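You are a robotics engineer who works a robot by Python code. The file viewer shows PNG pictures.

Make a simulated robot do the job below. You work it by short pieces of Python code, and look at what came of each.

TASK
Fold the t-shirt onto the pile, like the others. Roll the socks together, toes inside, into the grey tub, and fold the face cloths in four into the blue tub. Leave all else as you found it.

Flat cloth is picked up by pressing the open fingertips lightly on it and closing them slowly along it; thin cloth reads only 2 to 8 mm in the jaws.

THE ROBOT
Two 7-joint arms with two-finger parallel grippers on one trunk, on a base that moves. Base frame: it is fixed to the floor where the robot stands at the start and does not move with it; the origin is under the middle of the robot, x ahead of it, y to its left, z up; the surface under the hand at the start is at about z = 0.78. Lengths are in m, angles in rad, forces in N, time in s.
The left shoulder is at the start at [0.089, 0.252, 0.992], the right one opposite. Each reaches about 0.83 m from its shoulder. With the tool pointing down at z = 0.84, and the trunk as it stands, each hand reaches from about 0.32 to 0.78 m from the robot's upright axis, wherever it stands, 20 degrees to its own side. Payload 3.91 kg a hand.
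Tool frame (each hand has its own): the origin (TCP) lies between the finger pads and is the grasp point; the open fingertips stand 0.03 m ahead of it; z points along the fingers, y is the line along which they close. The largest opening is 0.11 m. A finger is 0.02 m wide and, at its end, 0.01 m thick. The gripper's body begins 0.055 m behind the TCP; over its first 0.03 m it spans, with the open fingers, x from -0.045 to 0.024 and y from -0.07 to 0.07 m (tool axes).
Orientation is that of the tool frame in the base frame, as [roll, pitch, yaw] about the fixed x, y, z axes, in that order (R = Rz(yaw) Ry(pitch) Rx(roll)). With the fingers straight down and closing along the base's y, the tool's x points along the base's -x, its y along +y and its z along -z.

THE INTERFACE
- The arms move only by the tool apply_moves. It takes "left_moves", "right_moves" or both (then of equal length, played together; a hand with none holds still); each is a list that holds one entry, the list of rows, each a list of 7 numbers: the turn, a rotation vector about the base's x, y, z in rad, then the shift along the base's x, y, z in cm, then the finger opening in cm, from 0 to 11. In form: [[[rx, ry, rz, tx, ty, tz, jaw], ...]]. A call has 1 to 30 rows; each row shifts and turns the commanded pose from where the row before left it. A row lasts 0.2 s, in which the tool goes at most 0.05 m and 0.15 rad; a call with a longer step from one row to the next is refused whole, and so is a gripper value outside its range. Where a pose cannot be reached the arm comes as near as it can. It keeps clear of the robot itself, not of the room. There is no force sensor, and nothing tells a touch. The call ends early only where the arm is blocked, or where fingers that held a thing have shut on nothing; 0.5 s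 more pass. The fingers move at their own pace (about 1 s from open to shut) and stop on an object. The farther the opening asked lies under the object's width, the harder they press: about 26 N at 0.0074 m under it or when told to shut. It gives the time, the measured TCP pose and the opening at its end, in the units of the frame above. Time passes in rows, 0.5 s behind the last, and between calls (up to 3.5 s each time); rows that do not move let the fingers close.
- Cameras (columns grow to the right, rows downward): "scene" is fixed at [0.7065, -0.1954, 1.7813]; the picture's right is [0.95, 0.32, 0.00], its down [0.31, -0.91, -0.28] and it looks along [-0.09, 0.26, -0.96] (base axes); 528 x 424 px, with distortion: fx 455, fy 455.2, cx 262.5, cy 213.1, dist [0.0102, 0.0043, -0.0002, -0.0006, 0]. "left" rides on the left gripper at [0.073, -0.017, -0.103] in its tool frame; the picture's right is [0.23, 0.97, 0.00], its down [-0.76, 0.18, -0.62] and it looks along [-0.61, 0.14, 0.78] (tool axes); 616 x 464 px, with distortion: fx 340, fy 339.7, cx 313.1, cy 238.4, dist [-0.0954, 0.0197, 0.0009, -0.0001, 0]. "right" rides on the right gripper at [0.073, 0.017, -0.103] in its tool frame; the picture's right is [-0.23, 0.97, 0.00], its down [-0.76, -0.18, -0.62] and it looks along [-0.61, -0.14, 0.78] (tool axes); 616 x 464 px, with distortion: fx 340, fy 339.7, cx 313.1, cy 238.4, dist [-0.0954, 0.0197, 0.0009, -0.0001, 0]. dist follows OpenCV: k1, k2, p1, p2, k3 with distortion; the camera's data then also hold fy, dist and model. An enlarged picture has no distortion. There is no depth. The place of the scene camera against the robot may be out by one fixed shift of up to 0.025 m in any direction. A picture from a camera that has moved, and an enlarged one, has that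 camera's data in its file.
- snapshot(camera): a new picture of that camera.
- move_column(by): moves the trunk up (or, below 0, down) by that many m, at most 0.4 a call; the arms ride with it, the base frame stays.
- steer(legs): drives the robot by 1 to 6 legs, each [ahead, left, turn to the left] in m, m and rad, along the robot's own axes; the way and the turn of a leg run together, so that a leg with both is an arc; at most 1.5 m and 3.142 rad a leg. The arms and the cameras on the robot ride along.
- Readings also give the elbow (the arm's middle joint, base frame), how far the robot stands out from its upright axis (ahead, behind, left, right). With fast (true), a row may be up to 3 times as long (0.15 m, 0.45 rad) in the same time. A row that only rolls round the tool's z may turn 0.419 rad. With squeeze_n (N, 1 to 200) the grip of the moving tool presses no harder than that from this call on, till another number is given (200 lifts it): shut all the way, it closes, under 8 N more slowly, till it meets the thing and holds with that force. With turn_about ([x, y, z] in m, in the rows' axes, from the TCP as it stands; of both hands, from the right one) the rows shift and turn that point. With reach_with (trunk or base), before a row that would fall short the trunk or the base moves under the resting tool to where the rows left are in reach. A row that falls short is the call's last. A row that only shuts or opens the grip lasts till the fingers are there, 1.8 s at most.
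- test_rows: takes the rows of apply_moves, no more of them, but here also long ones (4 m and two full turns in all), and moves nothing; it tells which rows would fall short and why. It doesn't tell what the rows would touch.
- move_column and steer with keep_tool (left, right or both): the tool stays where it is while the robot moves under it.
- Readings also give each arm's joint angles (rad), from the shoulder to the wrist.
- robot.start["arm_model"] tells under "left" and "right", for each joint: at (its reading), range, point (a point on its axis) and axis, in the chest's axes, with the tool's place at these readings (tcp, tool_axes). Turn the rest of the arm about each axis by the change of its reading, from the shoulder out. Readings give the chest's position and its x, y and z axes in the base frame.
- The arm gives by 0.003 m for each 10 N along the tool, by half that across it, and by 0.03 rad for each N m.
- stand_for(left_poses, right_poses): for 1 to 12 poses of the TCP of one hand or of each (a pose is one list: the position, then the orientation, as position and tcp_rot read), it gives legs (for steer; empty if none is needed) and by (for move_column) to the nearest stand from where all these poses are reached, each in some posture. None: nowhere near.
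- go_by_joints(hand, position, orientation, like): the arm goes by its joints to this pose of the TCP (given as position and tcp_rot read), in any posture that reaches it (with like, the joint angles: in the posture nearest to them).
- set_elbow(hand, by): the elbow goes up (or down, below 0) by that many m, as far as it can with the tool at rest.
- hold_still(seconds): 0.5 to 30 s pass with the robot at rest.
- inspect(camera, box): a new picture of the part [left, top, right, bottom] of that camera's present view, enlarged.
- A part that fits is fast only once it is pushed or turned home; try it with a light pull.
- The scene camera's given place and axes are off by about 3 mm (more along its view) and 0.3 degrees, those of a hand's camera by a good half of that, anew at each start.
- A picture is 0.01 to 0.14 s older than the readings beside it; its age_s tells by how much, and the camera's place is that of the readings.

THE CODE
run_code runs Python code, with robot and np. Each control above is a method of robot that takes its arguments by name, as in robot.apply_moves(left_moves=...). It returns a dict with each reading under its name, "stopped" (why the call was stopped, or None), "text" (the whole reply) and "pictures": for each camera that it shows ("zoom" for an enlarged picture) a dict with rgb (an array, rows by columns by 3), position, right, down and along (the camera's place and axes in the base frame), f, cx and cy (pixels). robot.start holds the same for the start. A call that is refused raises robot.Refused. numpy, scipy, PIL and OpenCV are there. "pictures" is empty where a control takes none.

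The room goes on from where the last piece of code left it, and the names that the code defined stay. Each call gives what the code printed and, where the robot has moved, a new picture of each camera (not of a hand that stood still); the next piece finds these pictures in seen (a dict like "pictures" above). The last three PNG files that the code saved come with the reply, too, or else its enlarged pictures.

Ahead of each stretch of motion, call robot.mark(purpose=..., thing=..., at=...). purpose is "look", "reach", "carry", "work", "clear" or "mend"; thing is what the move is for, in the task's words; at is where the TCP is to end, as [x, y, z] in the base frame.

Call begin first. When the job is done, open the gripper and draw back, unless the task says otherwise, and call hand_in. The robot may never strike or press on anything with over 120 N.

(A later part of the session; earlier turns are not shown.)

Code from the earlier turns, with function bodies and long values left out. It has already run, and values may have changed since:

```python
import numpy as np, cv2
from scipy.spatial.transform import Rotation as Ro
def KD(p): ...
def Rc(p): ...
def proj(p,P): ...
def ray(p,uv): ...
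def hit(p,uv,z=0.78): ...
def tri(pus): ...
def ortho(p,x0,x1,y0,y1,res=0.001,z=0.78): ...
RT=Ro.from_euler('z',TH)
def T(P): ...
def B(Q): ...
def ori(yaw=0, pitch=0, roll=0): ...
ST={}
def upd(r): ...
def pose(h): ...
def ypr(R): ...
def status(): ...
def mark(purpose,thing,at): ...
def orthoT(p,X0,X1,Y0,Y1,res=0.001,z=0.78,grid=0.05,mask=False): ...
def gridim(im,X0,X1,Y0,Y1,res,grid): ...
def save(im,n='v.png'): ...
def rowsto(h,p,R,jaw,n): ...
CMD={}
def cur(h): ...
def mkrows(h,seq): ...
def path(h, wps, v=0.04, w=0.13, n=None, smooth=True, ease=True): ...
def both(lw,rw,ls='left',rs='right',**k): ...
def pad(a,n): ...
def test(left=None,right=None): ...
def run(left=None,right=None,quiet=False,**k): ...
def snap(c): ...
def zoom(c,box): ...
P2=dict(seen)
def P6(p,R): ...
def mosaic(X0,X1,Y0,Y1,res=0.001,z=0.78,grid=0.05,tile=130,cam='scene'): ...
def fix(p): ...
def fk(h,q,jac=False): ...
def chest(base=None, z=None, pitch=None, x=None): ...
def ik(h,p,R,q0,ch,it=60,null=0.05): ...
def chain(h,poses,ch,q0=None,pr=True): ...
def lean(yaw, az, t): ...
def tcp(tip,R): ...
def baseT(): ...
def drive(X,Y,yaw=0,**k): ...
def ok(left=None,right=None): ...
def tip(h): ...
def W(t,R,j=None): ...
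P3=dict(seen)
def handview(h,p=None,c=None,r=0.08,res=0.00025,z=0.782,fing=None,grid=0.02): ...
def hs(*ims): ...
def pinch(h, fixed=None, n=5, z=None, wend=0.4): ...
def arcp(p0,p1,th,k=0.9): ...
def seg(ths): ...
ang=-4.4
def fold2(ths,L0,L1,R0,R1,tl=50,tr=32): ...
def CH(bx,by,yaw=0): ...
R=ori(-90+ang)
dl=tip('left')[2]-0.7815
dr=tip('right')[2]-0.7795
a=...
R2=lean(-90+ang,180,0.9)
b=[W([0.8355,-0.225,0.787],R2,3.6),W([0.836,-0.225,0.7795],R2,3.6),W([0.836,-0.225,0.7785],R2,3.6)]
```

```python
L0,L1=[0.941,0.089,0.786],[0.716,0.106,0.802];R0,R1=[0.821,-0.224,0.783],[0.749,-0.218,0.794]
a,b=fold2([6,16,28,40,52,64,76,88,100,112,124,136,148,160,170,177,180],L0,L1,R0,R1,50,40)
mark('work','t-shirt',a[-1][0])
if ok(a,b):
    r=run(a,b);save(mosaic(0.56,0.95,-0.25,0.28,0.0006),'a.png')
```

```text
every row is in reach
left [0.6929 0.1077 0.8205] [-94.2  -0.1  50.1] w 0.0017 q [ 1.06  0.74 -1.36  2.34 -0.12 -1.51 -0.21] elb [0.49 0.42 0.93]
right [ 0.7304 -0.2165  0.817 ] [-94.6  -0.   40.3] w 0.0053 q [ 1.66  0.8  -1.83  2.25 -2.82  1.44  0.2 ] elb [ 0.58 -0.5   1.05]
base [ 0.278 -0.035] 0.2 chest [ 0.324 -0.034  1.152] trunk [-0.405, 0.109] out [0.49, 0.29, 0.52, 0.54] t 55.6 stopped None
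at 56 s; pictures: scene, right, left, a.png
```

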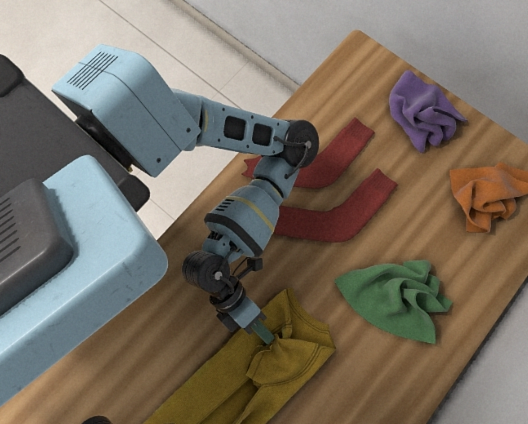

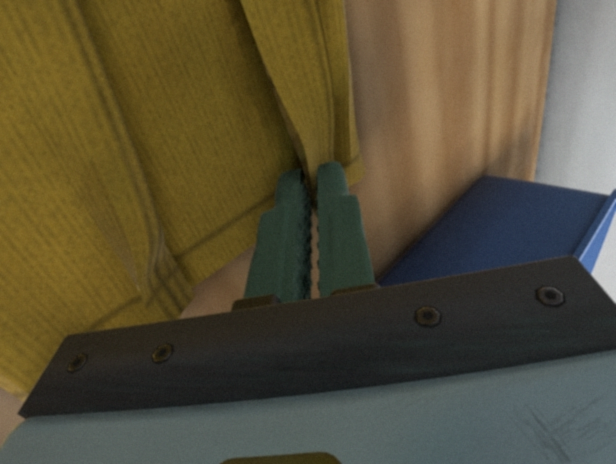

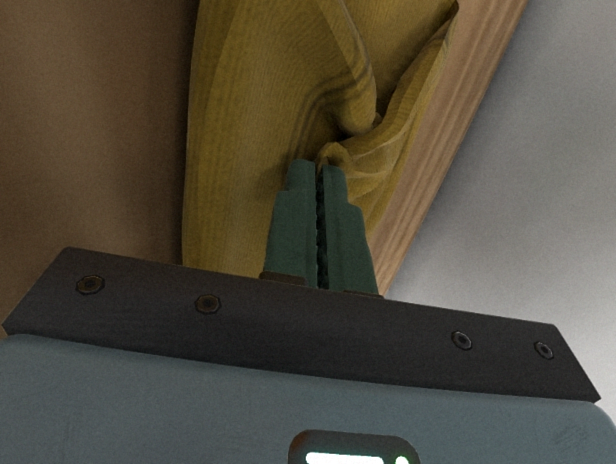

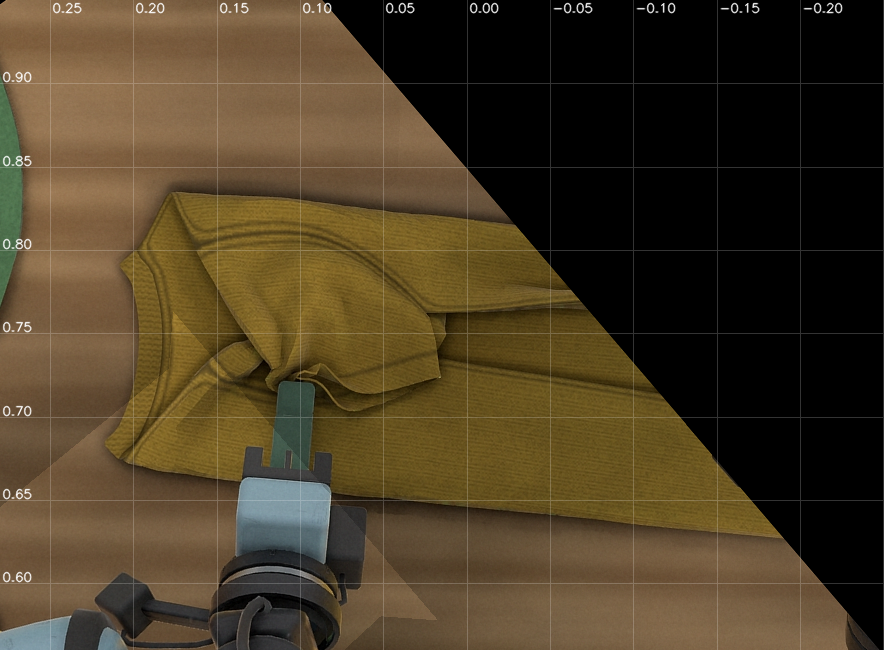

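```python
Rl=lambda t:lean(-90+ang,ang,t)
mark('clear','t-shirt',[0.66,0.11,0.88])
a=[W([0.715,0.106,0.804],Rl(49),1.0),W([0.710,0.1065,0.807],Rl(46),2.0),W([0.70,0.107,0.808],Rl(41),2.6)]
b=[W([0.747,-0.218,0.796],Rl(38),1.2),W([0.741,-0.2175,0.797],Rl(32),2.2),W([0.732,-0.217,0.796],Rl(25),2.8)]
a2,b2=both([W([0.675,0.109,0.807],Rl(28)),W([0.655,0.11,0.815],Rl(18)),W([0.645,0.11,0.88],Rl(0))],[W([0.71,-0.215,0.795],Rl(14)),W([0.695,-0.214,0.80],Rl(6)),W([0.69,-0.214,0.88],Rl(0))],ls=a[-1],rs=b[-1],v=0.025,ease=False)
a+=a2;b+=b2
if ok(a,b):
    r=run(a,b)
```

```text
every row is in reach
left [0.6449 0.1099 0.9096] [-94.6   0.2  -0.1] w 0.0264 q [ 1.48  0.65 -1.13  2.27  1.29 -1.9  -0.18] elb [0.59 0.4  1.01]
right [ 0.6904 -0.2138  0.9099] [-94.3   0.    0.1] w 0.0281 q [ 1.93  0.81 -1.59  2.15 -1.68  1.53 -0.15] elb [ 0.59 -0.51  1.12]
base [ 0.278 -0.035] 0.2 chest [ 0.324 -0.034  1.151] trunk [-0.405, 0.109] out [0.47, 0.29, 0.5, 0.54] t 58.1 stopped None
at 58 s; pictures: scene, right, left
```

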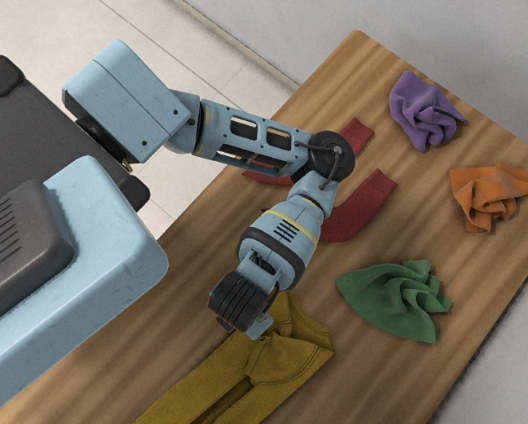

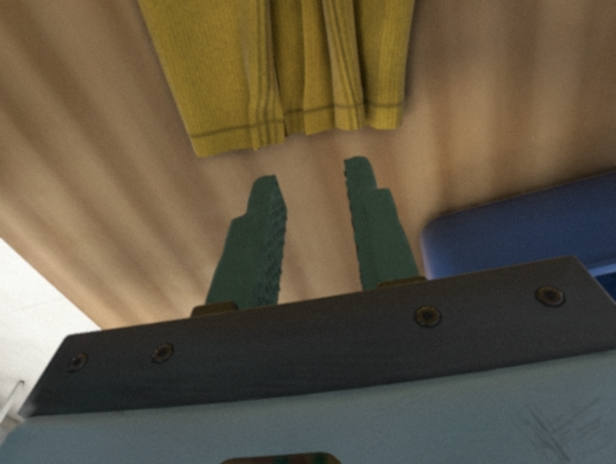

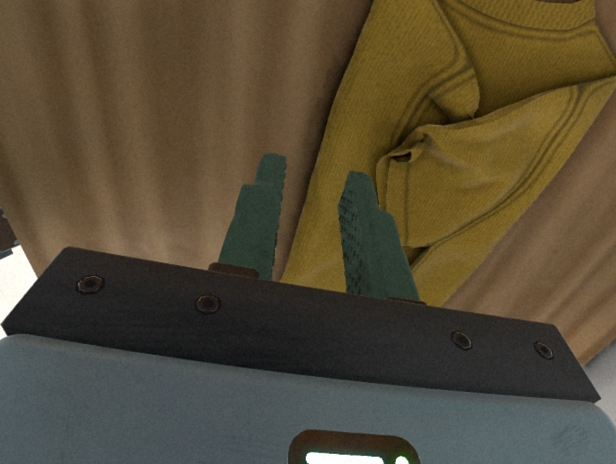

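```python
P7=dict(seen)
save(mosaic(0.56,0.88,-0.25,0.28,0.0005),'a.png')
save(hs(orthoT(P7['left'],0.56,0.88,-0.05,0.25,0.0006,z=0.787),orthoT(P7['right'],0.56,0.88,-0.3,-0.05,0.0006,z=0.784)),'b.png')
save(zoom('right',[170,30,430,200])['rgb'],'c.png')
```

```text
at 58 s; pictures: a.png, b.png, c.png
```

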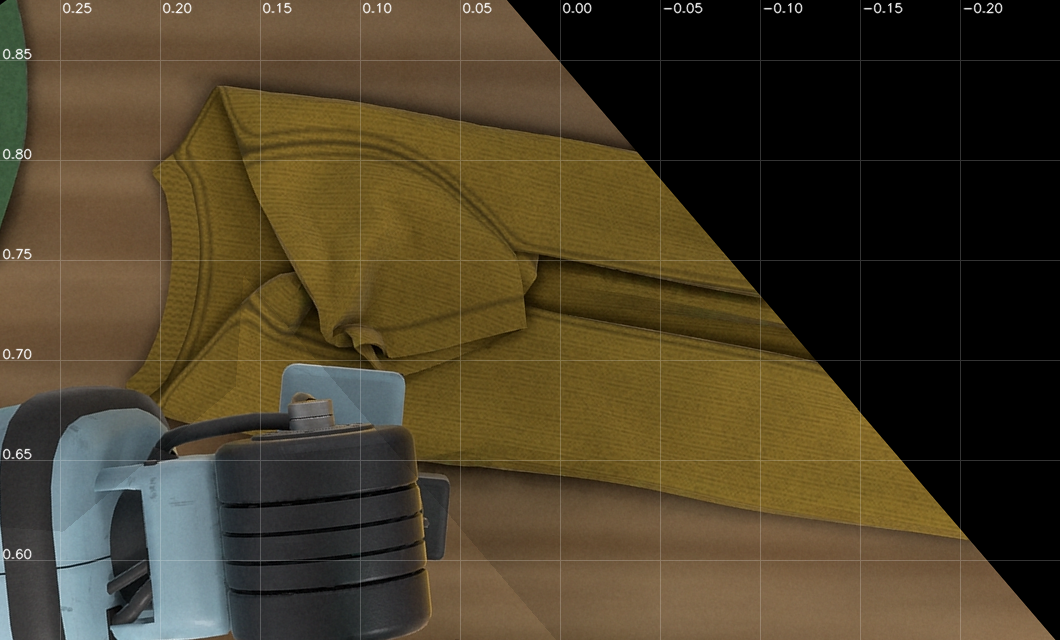

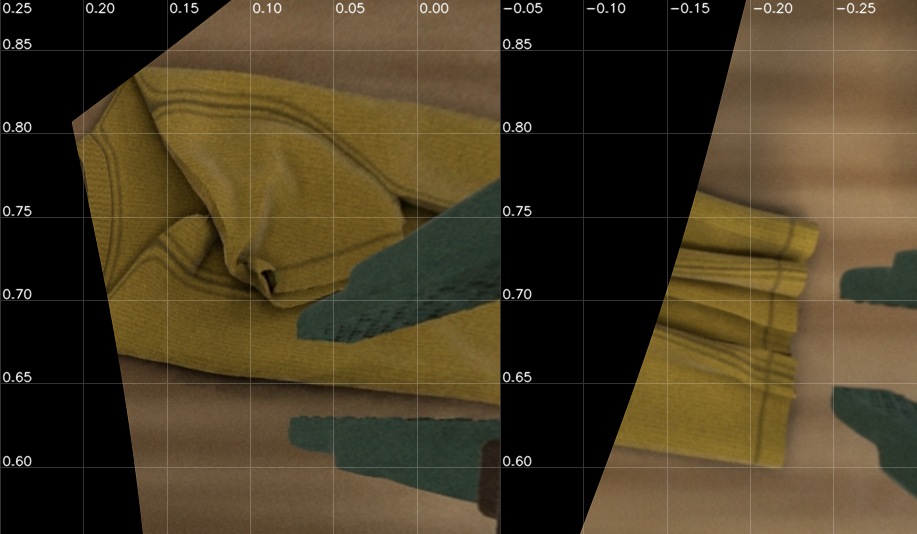

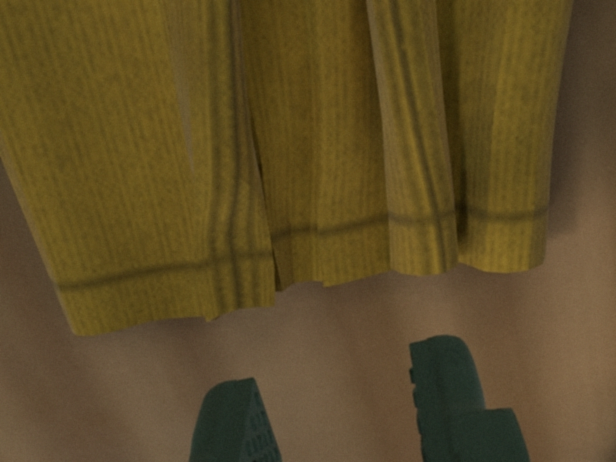

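```python
lib8=r'''
def rotv(az,t):
    a=np.radians(az);return Ro.from_rotvec(np.radians(t)*np.array([np.sin(a),-np.cos(a),0]))
def dirv(az): a=np.radians(az);return np.array([np.cos(a),np.sin(a),0.])
ZT={'left':0.782,'right':0.780}
def scoop(h,E,az,R0,bite=0.026,gap=0.006,hh=0.0045,press=0.002,n=7,wend=0.006,z0=None,amax=18):
    # E: point on the cloth edge; az: direction into the cloth; R0: hand orientation without the scoop lean
    z0=ZT[h] if z0 is None else z0;nv=dirv(az);I=np.array([E[0],E[1],0])+nv*bite;w0=bite+gap;out=[]
    for k in range(n+1):
        w=w0*(1-k/n);we=max(w,wend);al=min(np.arcsin(min(0.9,hh/(we+0.008))),np.radians(amax))
        c=I-nv*we/2*np.cos(al);c[2]=z0+hh-we/2*np.sin(al)-press
        out.append(W(c,rotv(az,np.degrees(al))*R0,w*100))
    return out
def up(x,dz,j=None): return (x[0]+np.array([0,0,dz]),x[1],x[2] if j is None else j)
def foldpath(p0,p1,a_up=0.02,a_dn=0.008,top=0.92):
    # way of a gripped edge from p0 over to p1: returns a function of f in 0..1
    p0=np.array(p0,float);p1=np.array(p1,float);D=np.linalg.norm((p1-p0)[:2]);r=D/2
    zs=np.linspace(0,r*top,60)
    def cat(z,a): return np.sqrt(z*z+2*a*z)-a*np.arccosh(1+z/a)
    u=np.r_[cat(zs,a_up),r,D-cat(zs[::-1],a_dn)];z=np.r_[zs,r*top*1.03,zs[::-1]]
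    s=np.r_[0,np.cumsum(np.hypot(np.diff(u),np.diff(z)))];s/=s[-1]
    def f(t):
        uu=np.interp(t,s,u);p=p0+(p1-p0)*uu/D;p[2]+=np.interp(t,s,z);return p
    return f
'''
open('lib8.py','w').write(lib8);exec(lib8)
AZ=82
RL0=rotv(AZ+90,8)*ori(AZ+90);RR0=rotv(AZ-90,8)*ori(AZ-90)
sl=scoop('left',[0.735,-0.24],AZ,RL0);sr=scoop('right',[0.615,-0.222],AZ,RR0)
cE=np.array([0.747,0.161,0.803]);lat=dirv(AZ-90)
fl=foldpath([0.739,-0.214,0.787],cE+lat*0.072);fr=foldpath([0.619,-0.196,0.785],cE-lat*0.072)
def poses(ts): 
    return [W(fl(t),rotv(AZ,18-53*t)*RL0,0) for t in ts],[W(fr(t),rotv(AZ,18-53*t)*RR0,0) for t in ts]
qL=np.array(ST['left_joint angles']);qL[6]=-1.8;qR=np.array([1.9,0.8,-1.6,2.1,1.46,-1.53,1.4])
a,b=poses([0,0.25,0.5]);a=[up(sl[0],0.05),sl[0]]+a;b=[up(sr[0],0.05),sr[0]]+b
for bx,by in [(0.2,-0.15),(0.24,-0.15),(0.22,-0.2)]:
    print(bx,by);chain('left',a,CH(bx,by),q0=qL);chain('right',b,CH(bx,by),q0=qR)
a,b=poses([0.5,0.75,1])
for bx,by in [(0.28,0.1),(0.28,0.16)]:
    print(bx,by);chain('left',a,CH(bx,by),q0=qL);chain('right',b,CH(bx,by),q0=qR)
```

```text
0.2 -0.15
l [ 0.74 -0.23  0.86] [173.   8.  -7.] q [ 1.88 -0.29 -1.66  0.68  1.55 -1.61 -2.29] err 0.000 margin 0.11 j2 elb [ 0.57 -0.02  1.09]
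l [ 0.74 -0.23  0.81] [173.   8.  -7.] q [ 1.77 -0.35 -1.63  0.54  1.43 -1.56 -2.37] err 0.000 margin 0.05 j2 elb [ 0.56 -0.04  1.06]
l [ 0.74 -0.22  0.82] [174.   8. -18.] q [ 1.75 -0.4  -1.61  0.27  1.25 -1.66 -2.45] err 0.079 margin 0.00 j2 elb [ 0.55 -0.06  1.06]
l [ 0.76 -0.14  0.93] [173.   8.  -5.] q [ 2.06  0.03 -1.73  1.06  1.73 -1.61 -2.26] err 0.000 margin 0.40 j6 elb [0.6  0.08 1.15]
l [ 0.78 -0.03  1.  ] [171.   8.   9.] q [ 2.12  0.38 -1.59  1.2   1.85 -1.63 -2.46] err 0.000 margin 0.38 j6 elb [0.58 0.2  1.17]
r [ 0.61 -0.21  0.86] [-9.  8.  7.] q [ 1.84  0.51 -1.68  2.09  1.17 -1.4   1.77] err 0.000 margin 0.42 j4 elb [ 0.56 -0.54  1.08]
r [ 0.61 -0.21  0.81] [-9.  8.  7.] q [ 1.69  0.5  -1.66  2.03  1.03 -1.39  1.72] err 0.000 margin 0.49 j4 elb [ 0.55 -0.54  1.04]
r [ 0.61 -0.2   0.81] [-10.   8.  18.] q [ 1.54  0.59 -1.52  2.07  0.95 -1.27  1.66] err 0.000 margin 0.44 j4 elb [ 0.52 -0.56  1.01]
r [ 0.63 -0.12  0.93] [-9.  8.  5.] q [ 2.06  0.21 -1.68  1.87  1.41 -1.41  1.83] err 0.000 margin 0.59 j6 elb [ 0.6  -0.44  1.15]
r [ 0.64 -0.01  1.  ] [-7.  8. -9.] q [ 2.26 -0.28 -1.7   1.25  1.72 -1.62  1.62] err 0.000 margin 0.13 j2 elb [ 0.57 -0.28  1.21]
0.24 -0.15
l [ 0.74 -0.23  0.86] [173.   8.  -7.] q [ 1.91 -0.19 -1.71  0.99  1.6  -1.57 -2.09] err 0.000 margin 0.22 j2 elb [0.62 0.01 1.1 ]
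l [ 0.74 -0.23  0.81] [173.   8.  -7.] q [ 1.79 -0.21 -1.7   0.91  1.49 -1.54 -2.13] err 0.000 margin 0.19 j2 elb [0.61 0.   1.06]
l [ 0.74 -0.22  0.82] [174.   8. -18.] q [ 1.8  -0.32 -1.76  0.76  1.44 -1.67 -2.14] err 0.000 margin 0.08 j2 elb [ 0.6  -0.03  1.07]
l [ 0.76 -0.14  0.93] [173.   8.  -5.] q [ 2.09  0.11 -1.74  1.29  1.75 -1.57 -2.11] err 0.000 margin 0.44 j6 elb [0.64 0.11 1.16]
l [ 0.78 -0.03  1.  ] [171.   8.   9.] q [ 2.13  0.47 -1.6   1.43  1.86 -1.59 -2.33] err 0.000 margin 0.42 j6 elb [0.61 0.23 1.17]
r [ 0.61 -0.21  0.86] [-9.  8.  7.] q [ 1.83  0.51 -1.7   2.21  1.13 -1.43  1.89] err 0.000 margin 0.30 j4 elb [ 0.6  -0.54  1.08]
r [ 0.61 -0.21  0.81] [-9.  8.  7.] q [ 1.67  0.51 -1.69  2.15  0.98 -1.43  1.84] err 0.000 margin 0.36 j4 elb [ 0.59 -0.54  1.03]
r [ 0.61 -0.2   0.81] [-10.   8.  18.] q [ 1.5   0.6  -1.54  2.2   0.87 -1.32  1.76] err 0.000 margin 0.32 j4 elb [ 0.56 -0.57  1.  ]
r [ 0.63 -0.12  0.93] [-9.  8.  5.] q [ 2.08  0.2  -1.7   1.99  1.4  -1.42  1.96] err 0.000 margin 0.52 j4 elb [ 0.64 -0.44  1.15]
r [ 0.64 -0.01  1.  ] [-7.  8. -9.] q [ 2.29 -0.27 -1.7   1.39  1.75 -1.6   1.75] err 0.000 margin 0.14 j2 elb [ 0.61 -0.29  1.22]
0.22 -0.2
l [ 0.74 -0.23  0.86] [173.   8.  -7.] q [ 1.93 -0.05 -1.73  1.09  1.62 -1.56 -2.13] err 0.000 margin 0.35 j2 elb [0.61 0.   1.11]
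l [ 0.74 -0.23  0.81] [173.   8.  -7.] q [ 1.82 -0.08 -1.72  1.01  1.51 -1.52 -2.17] err 0.000 margin 0.32 j2 elb [ 0.6  -0.    1.07]
l [ 0.74 -0.22  0.82] [174.   8. -18.] q [ 1.85 -0.17 -1.8   0.9   1.49 -1.64 -2.15] err 0.000 margin 0.23 j2 elb [ 0.6  -0.03  1.08]
l [ 0.76 -0.14  0.93] [173.   8.  -5.] q [ 2.09  0.22 -1.75  1.31  1.74 -1.58 -2.2 ] err 0.000 margin 0.43 j6 elb [0.61 0.09 1.16]
l [ 0.78 -0.03  1.  ] [171.   8.   9.] q [ 2.13  0.54 -1.6   1.37  1.86 -1.62 -2.46] err 0.000 margin 0.38 j6 elb [0.58 0.2  1.17]
r [ 0.61 -0.21  0.86] [-9.  8.  7.] q [ 1.86  0.35 -1.7   2.05  1.17 -1.41  1.89] err 0.000 margin 0.46 j4 elb [ 0.6  -0.54  1.08]
r [ 0.61 -0.21  0.81] [-9.  8.  7.] q [ 1.7   0.35 -1.7   1.99  1.02 -1.41  1.85] err 0.000 margin 0.52 j4 elb [ 0.59 -0.54  1.03]
r [ 0.61 -0.2   0.81] [-10.   8.  18.] q [ 1.54  0.44 -1.55  2.05  0.9  -1.32  1.78] err 0.000 margin 0.46 j4 elb [ 0.56 -0.57  1.  ]
r [ 0.63 -0.12  0.93] [-9.  8.  5.] q [ 2.06  0.05 -1.69  1.79  1.42 -1.42  1.9 ] err 0.000 margin 0.46 j2 elb [ 0.62 -0.44  1.15]
r [ 0.64 -0.01  1.  ] [-7.  8. -9.] q [ 2.23 -0.4  -1.67  1.07  1.69 -1.66  1.62] err 0.023 margin 0.00 j2 elb [ 0.57 -0.29  1.2 ]
0.28 0.1
l [ 0.78 -0.03  1.  ] [171.   8.   9.] q [ 2.11 -0.18 -1.55  0.98  1.83 -1.57 -2.12] err 0.000 margin 0.22 j2 elb [0.66 0.26 1.17]
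l [0.81 0.08 0.93] [169.   7.  22.] q [ 1.87  0.23 -1.44  1.33  1.74 -1.41 -2.25] err 0.000 margin 0.60 j6 elb [0.67 0.4  1.09]
l [0.82 0.17 0.83] [167.   7.  35.] q [ 1.51  0.41 -1.18  1.26  1.66 -1.36 -2.64] err 0.000 margin 0.36 j7 elb [0.62 0.46 1.  ]
r [ 0.64 -0.01  1.  ] [-7.  8. -9.] q [ 2.36  0.49 -1.75  2.25  1.7  -1.56  1.85] err 0.000 margin 0.26 j4 elb [ 0.64 -0.28  1.24]
r [0.66 0.1  0.93] [ -5.   7. -22.] q [ 2.27 -0.02 -1.9   1.81  1.73 -1.6   1.87] err 0.000 margin 0.38 j2 elb [ 0.67 -0.12  1.21]
r [0.67 0.19 0.83] [ -3.   7. -35.] q [ 1.86 -0.4  -1.94  1.11  1.49 -1.86  1.66] err 0.011 margin 0.00 j2 elb [0.63 0.   1.08]
0.28 0.16
l [ 0.78 -0.03  1.  ] [171.   8.   9.] q [ 2.11 -0.4  -1.53  0.58  1.8  -1.61 -2.25] err 0.031 margin 0.00 j2 elb [0.64 0.25 1.17]
l [0.81 0.08 0.93] [169.   7.  22.] q [ 1.88  0.06 -1.44  1.17  1.72 -1.4  -2.24] err 0.000 margin 0.46 j2 elb [0.67 0.4  1.1 ]
l [0.82 0.17 0.83] [167.   7.  35.] q [ 1.54  0.28 -1.22  1.18  1.64 -1.31 -2.58] err 0.000 margin 0.42 j7 elb [0.64 0.48 1.  ]
r [ 0.64 -0.01  1.  ] [-7.  8. -9.] q [ 2.36  0.71 -1.75  2.35  1.66 -1.59  1.74] err 0.000 margin 0.16 j4 elb [ 0.6  -0.29  1.22]
r [0.66 0.1  0.93] [ -5.   7. -22.] q [ 2.29  0.15 -1.93  1.98  1.68 -1.58  1.87] err 0.000 margin 0.42 j6 elb [ 0.67 -0.11  1.22]
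r [0.67 0.19 0.83] [ -3.   7. -35.] q [ 1.97 -0.26 -2.02  1.39  1.58 -1.76  1.75] err 0.000 margin 0.15 j2 elb [0.66 0.02 1.11]
at 58 s; pictures: none, as the robot has not moved
```

```python
mark('reach','t-shirt',[0.61,-0.23,0.86])
drive(0.235,-0.16)
Rg=sr[0][1];pg=tcp([0.61,-0.30,0.90],Rg)
qg,err,_,_=ik('right',pg,Rg,np.array([1.9,0.7,-1.6,2.1,1.3,-1.5,1.6]),chest(),null=0.0);print(qg,err)
try:
    r=upd(robot.go_by_joints(hand='right',position=[float(x) for x in B(pg)],orientation=[float(x) for x in (RT*Rg).as_euler('xyz')],like=[float(x) for x in qg]))
    CMD['right']=(*pose('right'),2.8);status()
except robot.Refused as e: print('refused',e)
a,b=both([(np.array([0.70,-0.10,0.91]),ori(-140),3.2),up(sl[0],0.05)],[up(sr[0],0.05)],v=0.045,w=0.14)
ok(a,b)
```

```text
base [ 0.236 -0.164  0.248]
[ 1.91876365  0.79457392 -1.55177352  2.38212596  1.31842485 -1.49690558
  1.73906028] 1.849912745257846e-16
left [ 0.6018 -0.0172  0.91  ] [-94.7   0.2   0. ] w 0.0264 q [ 1.48  0.65 -1.12  2.27  1.29 -1.9  -0.18] elb [0.54 0.27 1.01]
right [ 0.6052 -0.3028  0.9296] [-9.1  8.   6.5] w 0.0281 q [ 1.88  0.79 -1.51  2.38  1.31 -1.53  1.74] elb [ 0.55 -0.63  1.11]
base [ 0.235 -0.164] 0.2 chest [ 0.28  -0.16   1.151] trunk [-0.406, 0.109] out [0.42, 0.29, 0.5, 0.53] t 65.5 stopped None
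every row is in reach
at 66 s; pictures: scene, right, left
```

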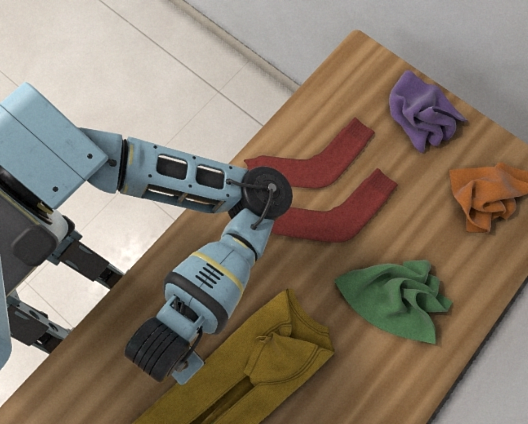

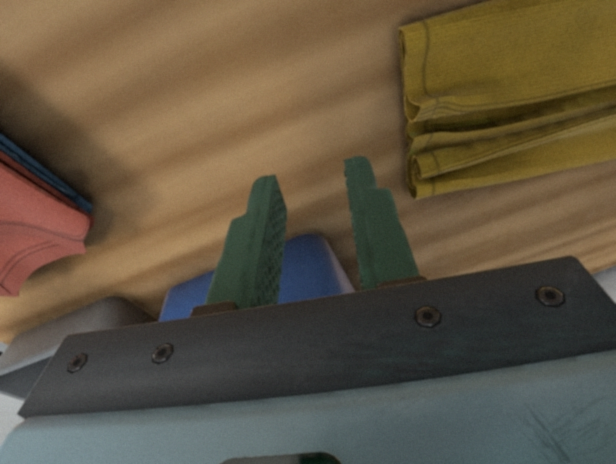

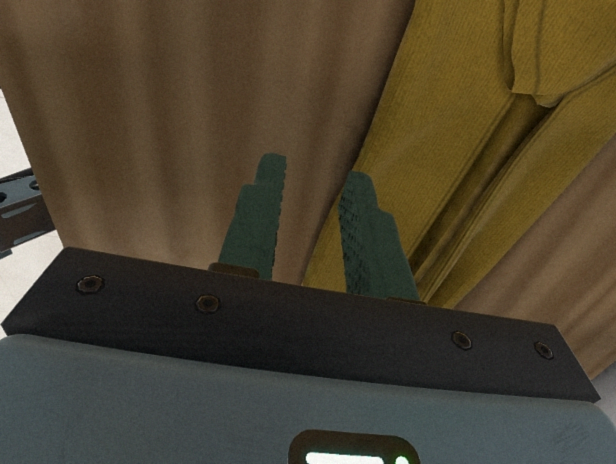

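```python
P8=dict(seen)
save(zoom('right',[350,0,616,215])['rgb'],'b.png')
for nm,l in [('pile shoulder',[(P8['right'],(89,214)),(P3['right'],(228,100)),(P2['right'],(243,199))]),('pile collar pt',[(P8['right'],(84,249)),(P3['right'],(219,129)),(P2['right'],(236,213))]),('pile collar pt2',[(P8['right'],(17,294)),(P3['right'],(166,163))]),('hem near',[(P8['right'],(400,27)),(P7['right'],(196,157))]),('hem far',[(P8['right'],(414,198)),(P7['right'],(400,126))])]:
    X,e=tri(l);print(nm,T(X).round(3),e)
mark('reach','t-shirt',up(sl[0],0.05)[0])
r=run(a,b)
save(hs(handview('left',z=0.786),handview('right',z=0.785)),'a.png')
```

```text
pile shoulder [ 0.623 -0.47   0.822] [array([5.1, 7.6]), array([-1.7, -1.3]), array([-0.6, -3.2])]
pile collar pt [ 0.647 -0.5    0.818] [array([6.8, 2.7]), array([-1.6, -3.2]), array([-1.8,  0.6])]
pile collar pt2 [ 0.656 -0.593  0.822] [array([4.2, 1.7]), array([-2.3, -1.6])]
hem near [ 0.601 -0.218  0.788] [array([ 1. , -1.4]), array([1.2, 0.8])]
hem far [ 0.744 -0.237  0.795] [array([ 0.3, -0.5]), array([0.6, 0.6])]
left [ 0.7399 -0.2338  0.8622] [172.9   8.2  -6.5] w 0.0325 q [ 1.79 -0.16 -1.5   1.    1.38 -1.7  -2.12] elb [0.61 0.01 1.07]
right [ 0.6119 -0.2152  0.8602] [-8.8  8.   6.5] w 0.0311 q [ 1.74  0.49 -1.61  2.18  1.1  -1.5   1.85] elb [ 0.59 -0.54  1.06]
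base [ 0.235 -0.164] 0.2 chest [ 0.28  -0.159  1.151] trunk [-0.406, 0.109] out [0.62, 0.29, 0.32, 0.44] t 68.6 stopped None
at 69 s; pictures: scene, right, left, b.png, a.png
```

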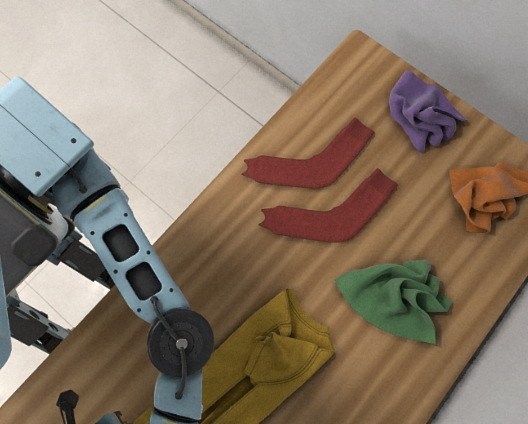

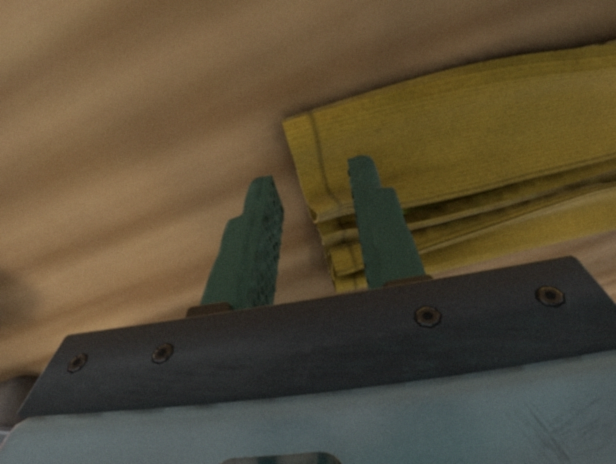

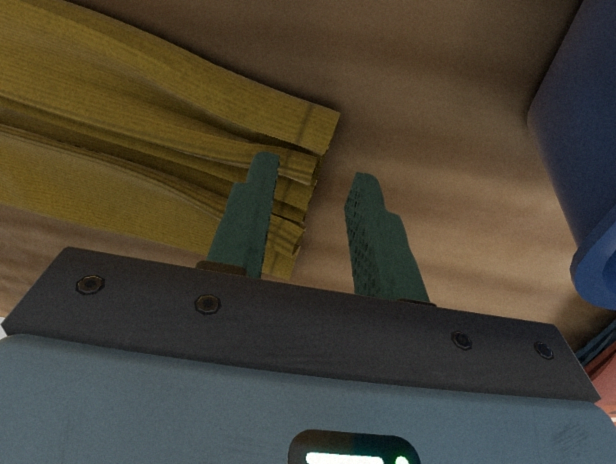

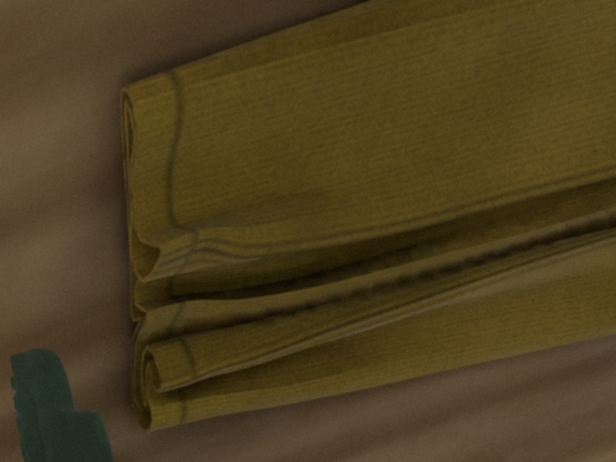

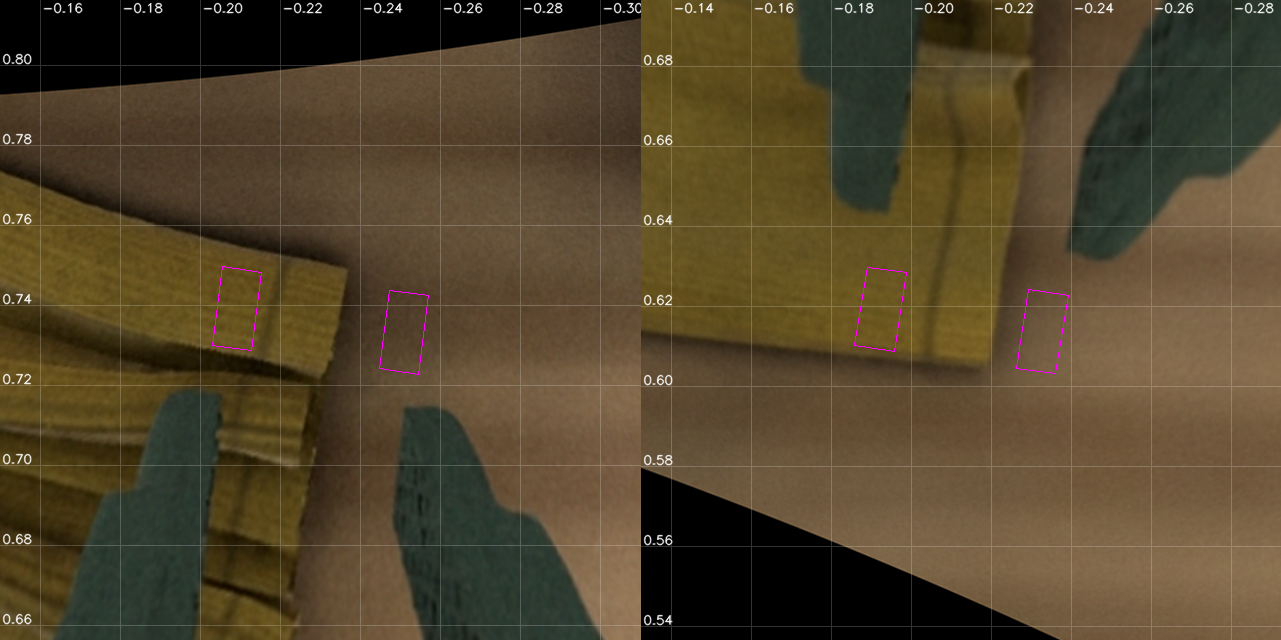

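```python
sl=scoop('left',[0.734,-0.2325],AZ,RL0,bite=0.029,gap=0.006,z0=0.7834,amax=12)
sr=scoop('right',[0.619,-0.221],AZ,RR0,bite=0.029,gap=0.006,z0=0.7814,amax=14)
a,b=both([up(sl[0],0.012),sl[0]],[up(sr[0],0.012),sr[0]],v=0.02)
mark('reach','t-shirt',sl[0][0])
r=run(a,b,quiet=True)
for h,s in(('left',sl),('right',sr)): print(h,(pose(h)[0]-s[0][0]).round(4))
save(hs(zoom('left',[220,100,420,250])['rgb'],zoom('right',[220,100,420,250])['rgb']),'b.png')
```

```text
left [0.0002 0.0003 0.0023]
right [-0.0008 -0.0009  0.0026]
at 70 s; pictures: scene, right, left, b.png
```

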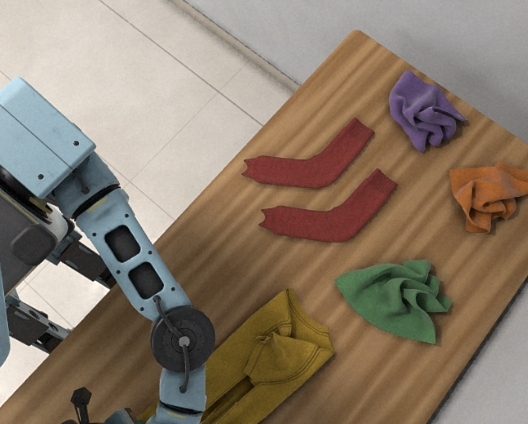

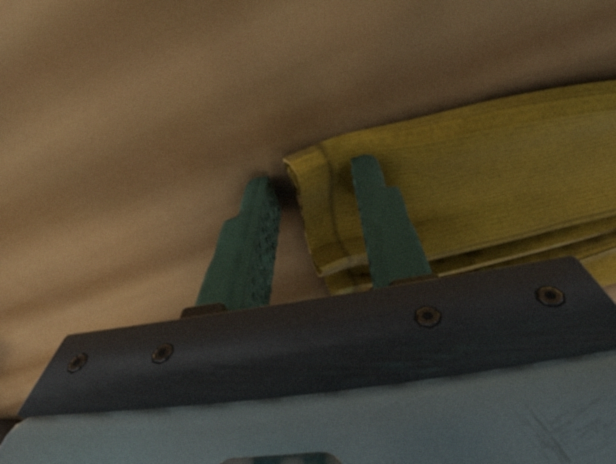

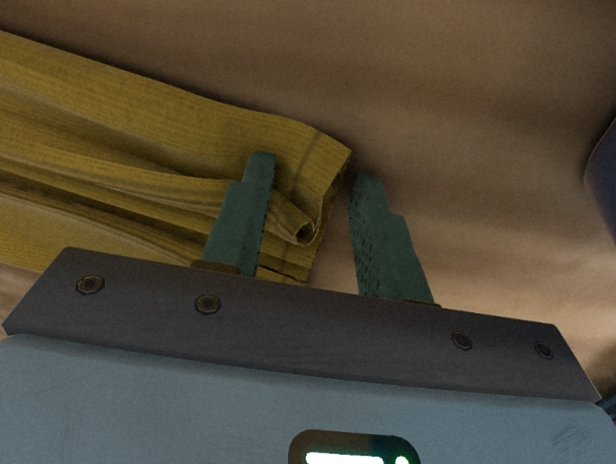

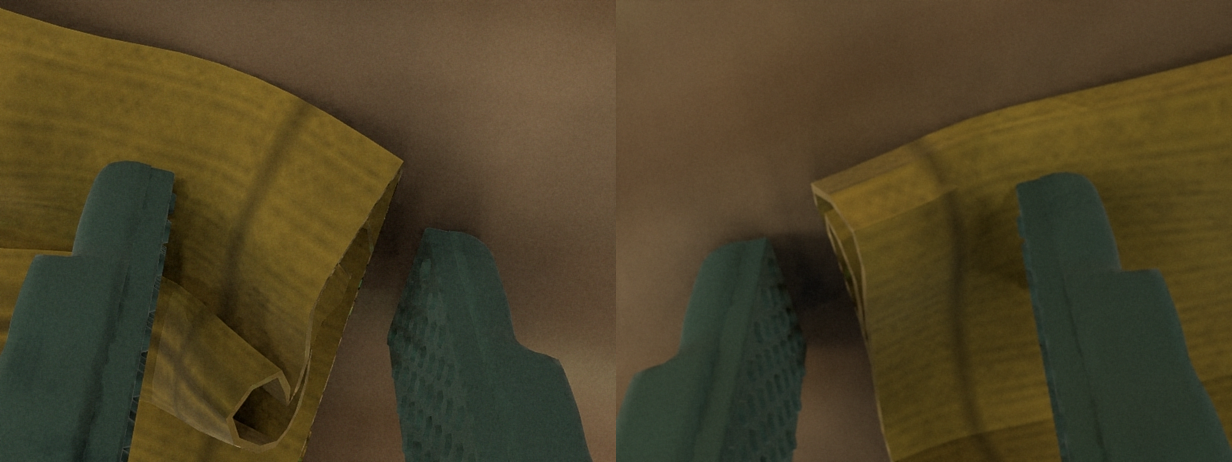

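```python
mark('work','t-shirt',sl[-1][0])
r=run(sl[1:]+[sl[-1]],sr[1:]+[sr[-1]])
save(hs(zoom('left',[220,100,420,250])['rgb'],zoom('right',[220,100,420,250])['rgb']),'b.png')
print(tip('left'),tip('right'))
```

```text
left [ 0.741  -0.214   0.8155] [173.4   8.  -11.8] w 0.0058 q [ 1.74 -0.17 -1.59  0.94  1.33 -1.68 -2.14] elb [0.61 0.01 1.05]
right [ 0.6177 -0.2018  0.8136] [-9.5  7.7 14.2] w 0.0034 q [ 1.64  0.52 -1.66  2.13  0.95 -1.31  1.82] elb [ 0.58 -0.55  1.02]
base [ 0.235 -0.164] 0.2 chest [ 0.279 -0.16   1.152] trunk [-0.406, 0.109] out [0.62, 0.29, 0.32, 0.45] t 76.5 stopped None
[ 0.73759913 -0.20743052  0.78641913] [ 0.6227986  -0.19519801  0.78477558]
at 77 s; pictures: scene, right, left, b.png
```

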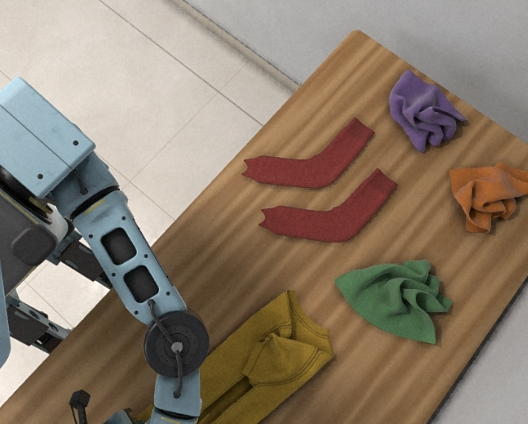

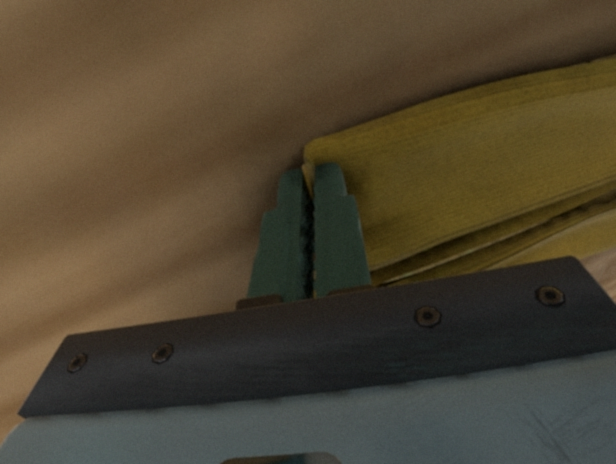

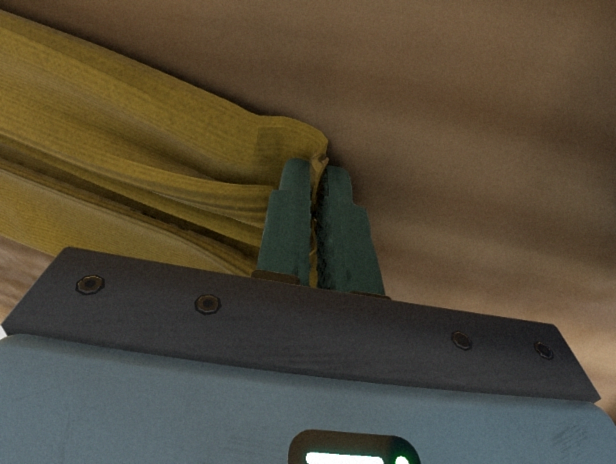

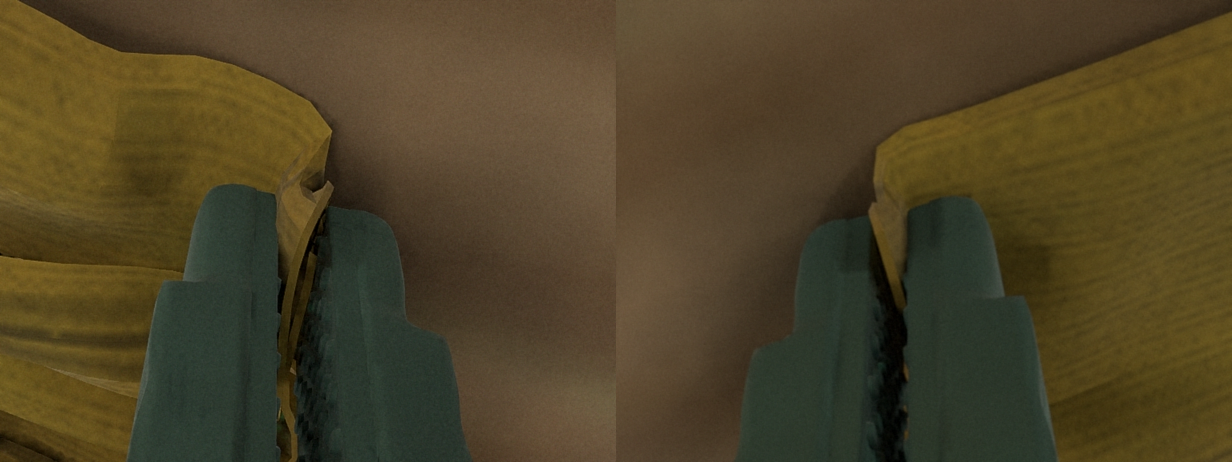

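```python
cE=np.array([0.746,0.163,0.803])
tl0,tr0=tip('left'),tip('right');c0=(tl0+tr0)/2;hw0=np.linalg.norm((tl0-tr0)[:2])/2
fc=foldpath(c0,cE,top=0.90)
def poses(ts,endlean=32):
    A=[];Bq=[]
    for t in ts:
        hw=hw0+(0.070-hw0)*min(1,t/0.2);c=fc(t);ln=np.interp(t,[0,0.5,1],[13,0,-endlean])
        A.append(W(c+lat*hw+[0,0,0.001],rotv(AZ,ln)*RL0,0));Bq.append(W(c-lat*hw-[0,0,0.001],rotv(AZ,ln)*RR0,0))
    return A,Bq
a,b=poses(np.r_[0.015,np.linspace(0.05,0.44,8),0.46])
mark('work','t-shirt',a[-1][0])
if ok(a,b):
    r=run(a,b);save(mosaic(0.56,0.9,-0.15,0.28,0.0006),'a.png')
a,b=poses([0.46,0.6,0.8,1])
for bx,by in [(0.285,0.11),(0.285,0.13)]:
    print(bx,by);chain('left',a,CH(bx,by));chain('right',b,CH(bx,by))
```

```text
every row is in reach
left [ 0.7822 -0.0545  0.9937] [172.1   7.9  -1. ] w 0.0054 q [ 2.04  0.36 -1.48  1.37  1.66 -1.77 -2.26] elb [0.62 0.18 1.15]
right [ 0.635  -0.0336  0.992 ] [-8.1  7.7  1.1] w 0.0032 q [ 1.99 -0.13 -1.43  1.59  1.4  -1.74  1.83] elb [ 0.62 -0.34  1.14]
base [ 0.235 -0.164] 0.2 chest [ 0.28  -0.16   1.152] trunk [-0.406, 0.109] out [0.66, 0.29, 0.41, 0.31] t 78.9 stopped None
0.285 0.11
l [ 0.78 -0.05  0.99] [172.   8.  -1.] q [ 2.12 -0.4  -1.61  0.64  1.79 -1.69 -2.2 ] err 0.021 margin 0.00 j2 elb [0.64 0.2  1.17]
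l [0.8  0.02 0.99] [171.   8.   6.] q [ 2.1  -0.07 -1.59  1.09  1.83 -1.56 -2.12] err 0.000 margin 0.33 j2 elb [0.68 0.31 1.17]
l [0.81 0.1  0.91] [169.   8.  19.] q [ 1.86  0.24 -1.47  1.33  1.71 -1.4  -2.25] err 0.000 margin 0.60 j6 elb [0.67 0.41 1.09]
l [0.82 0.17 0.83] [168.   7.  32.] q [ 1.55  0.41 -1.25  1.3   1.65 -1.34 -2.57] err 0.000 margin 0.43 j7 elb [0.63 0.47 1.01]
r [ 0.64 -0.03  0.99] [-8.  8.  1.] q [ 2.25  0.73 -1.66  2.41  1.59 -1.5   1.82] err 0.000 margin 0.10 j4 elb [ 0.61 -0.34  1.2 ]
r [0.65 0.04 0.99] [-7.  8. -6.] q [ 2.32  0.38 -1.75  2.19  1.66 -1.52  1.91] err 0.000 margin 0.32 j4 elb [ 0.66 -0.24  1.23]
r [0.66 0.12 0.91] [ -5.   8. -19.] q [ 2.2  -0.03 -1.9   1.8   1.66 -1.57  1.9 ] err 0.000 margin 0.38 j2 elb [ 0.68 -0.11  1.19]
r [0.67 0.19 0.83] [ -4.   7. -32.] q [ 1.89 -0.36 -1.95  1.23  1.52 -1.79  1.72] err 0.000 margin 0.04 j2 elb [0.64 0.   1.09]
0.285 0.13
l [ 0.78 -0.05  0.99] [172.   8.  -1.] q [ 2.11 -0.4  -1.59  0.5   1.76 -1.71 -2.25] err 0.085 margin 0.00 j2 elb [0.64 0.22 1.17]
l [0.8  0.02 0.99] [171.   8.   6.] q [ 2.1  -0.14 -1.58  1.01  1.82 -1.57 -2.14] err 0.000 margin 0.26 j2 elb [0.67 0.31 1.17]
l [0.81 0.1  0.91] [169.   8.  19.] q [ 1.86  0.19 -1.47  1.29  1.7  -1.4  -2.24] err 0.000 margin 0.59 j2 elb [0.68 0.41 1.09]
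l [0.82 0.17 0.83] [168.   7.  32.] q [ 1.56  0.37 -1.26  1.28  1.65 -1.32 -2.55] err 0.000 margin 0.45 j7 elb [0.64 0.47 1.01]
r [ 0.64 -0.03  0.99] [-8.  8.  1.] q [ 2.24  0.8  -1.66  2.44  1.58 -1.51  1.77] err 0.000 margin 0.08 j4 elb [ 0.59 -0.34  1.2 ]
r [0.65 0.04 0.99] [-7.  8. -6.] q [ 2.32  0.44 -1.75  2.23  1.65 -1.52  1.89] err 0.000 margin 0.28 j4 elb [ 0.65 -0.24  1.23]
r [0.66 0.12 0.91] [ -5.   8. -19.] q [ 2.21  0.03 -1.91  1.87  1.64 -1.56  1.91] err 0.000 margin 0.43 j2 elb [ 0.68 -0.1   1.2 ]
r [0.67 0.19 0.83] [ -4.   7. -32.] q [ 1.93 -0.31 -1.97  1.32  1.54 -1.76  1.75] err 0.000 margin 0.10 j2 elb [0.65 0.   1.1 ]
at 79 s; pictures: scene, right, left, a.png
```

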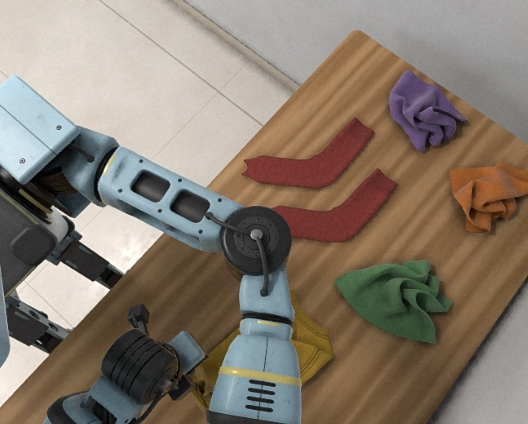

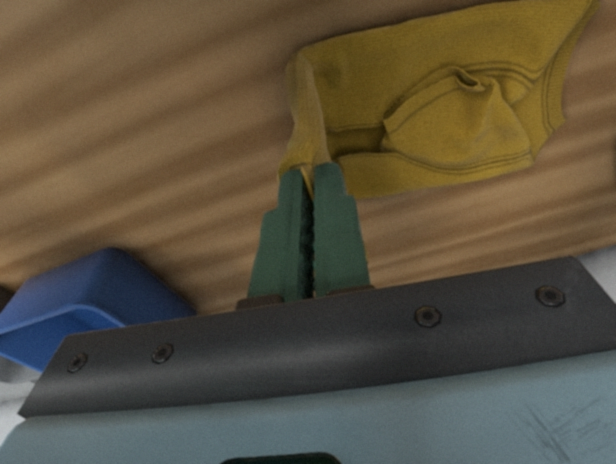

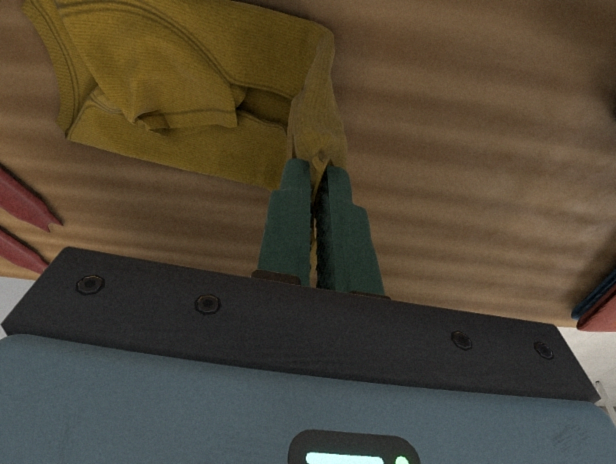

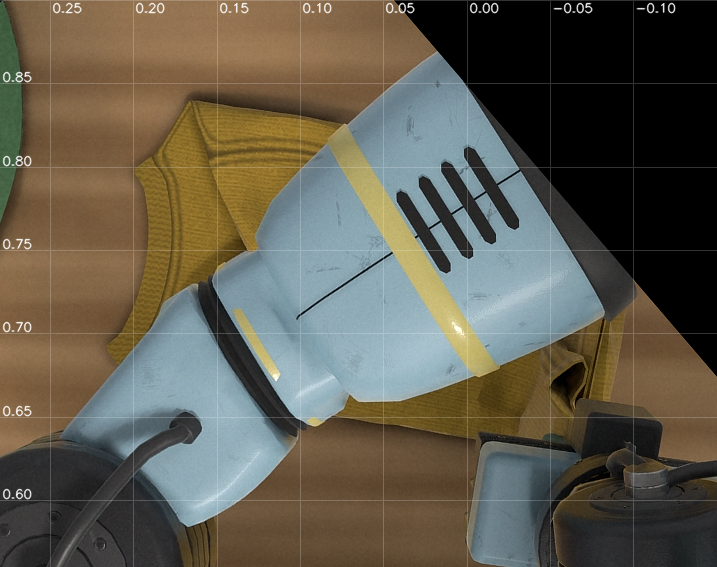

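```python
cE=np.array([0.748,0.158,0.803]);fc=foldpath(c0,cE,top=0.90)
a,b=poses([0.49,0.53,0.555])
mark('work','t-shirt',poses([1])[0][0][0])
if ok(a,b):
    r=run(a,b,quiet=True)
    r=drive(0.285,0.125,keep_tool='both');status()
    a,b=poses(np.r_[np.linspace(0.6,0.93,7),0.96]);ok(*poses([0.6,0.7,0.8,0.9,1]))
```

```text
right hand would fall short: row 3 (row 3: the arm would meet the robot's body; short by 0.012 m and 0.017 rad; no clear posture reaches the last pose from here; it does with the base 0.071 m ahead and 0.071 to the left; it does with the tool turned by [0.244, 0.07, 0.017] rad about the base axes; with reach_with the robot looks for a place from which the rows are in reach)
at 79 s; pictures: scene
```

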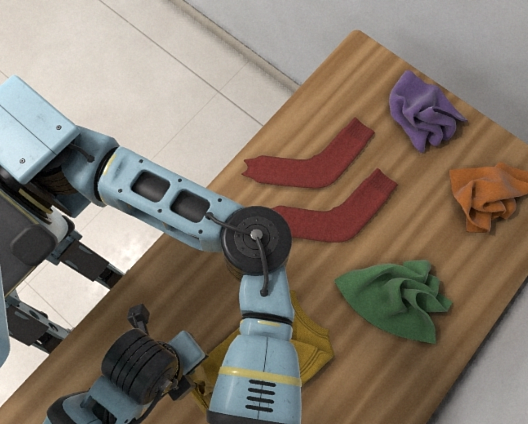

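```python
def vtest(bx,by,left,right,pre=True):
    # test as though the base stood at (bx,by): the poses are shifted the other way
    d=np.r_[baseT()[:2]-[bx,by],0]
    f=lambda s:[(x[0]+d,x[1],x[2]) for x in s] if s else None
    return test(f(left),f(right))
for by in (0.04,0.07,0.09):
    print(by);vtest(0.275,by,[cur('left')],[cur('right')])
a,b=poses([0.6,0.7,0.8,0.9,1])
for by in (0.13,0.15,0.18):
    print(by);vtest(0.285,by,a,b)
```

```text
0.04
every row is in reach
0.07
left hand would fall short: row 1 (row 1: the arm would meet the robot's body; short by 0.009 m and 0.0 rad; no clear posture reaches the last pose from here; it does with the base 0.0 m ahead and -0.1 to the left and the trunk moved by -0.15; with reach_with the robot looks for a place from which the rows are in reach)
0.09
left hand would fall short: row 1 (row 1: the arm would meet the robot's body; short by 0.031 m and 0.0 rad; no clear posture reaches the last pose from here; it does with the base 0.0 m ahead and -0.1 to the left and the trunk moved by -0.15; with reach_with the robot looks for a place from which the rows are in reach)
0.13
every row is in reach
0.15
every row is in reach
0.18
left hand would fall short: row 1 (row 1: the arm would meet the robot's body; short by 0.032 m and 0.017 rad; another posture of the arm reaches the last pose; with reach_with the robot looks for a place from which the rows are in reach)
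at 79 s; pictures: scene
```

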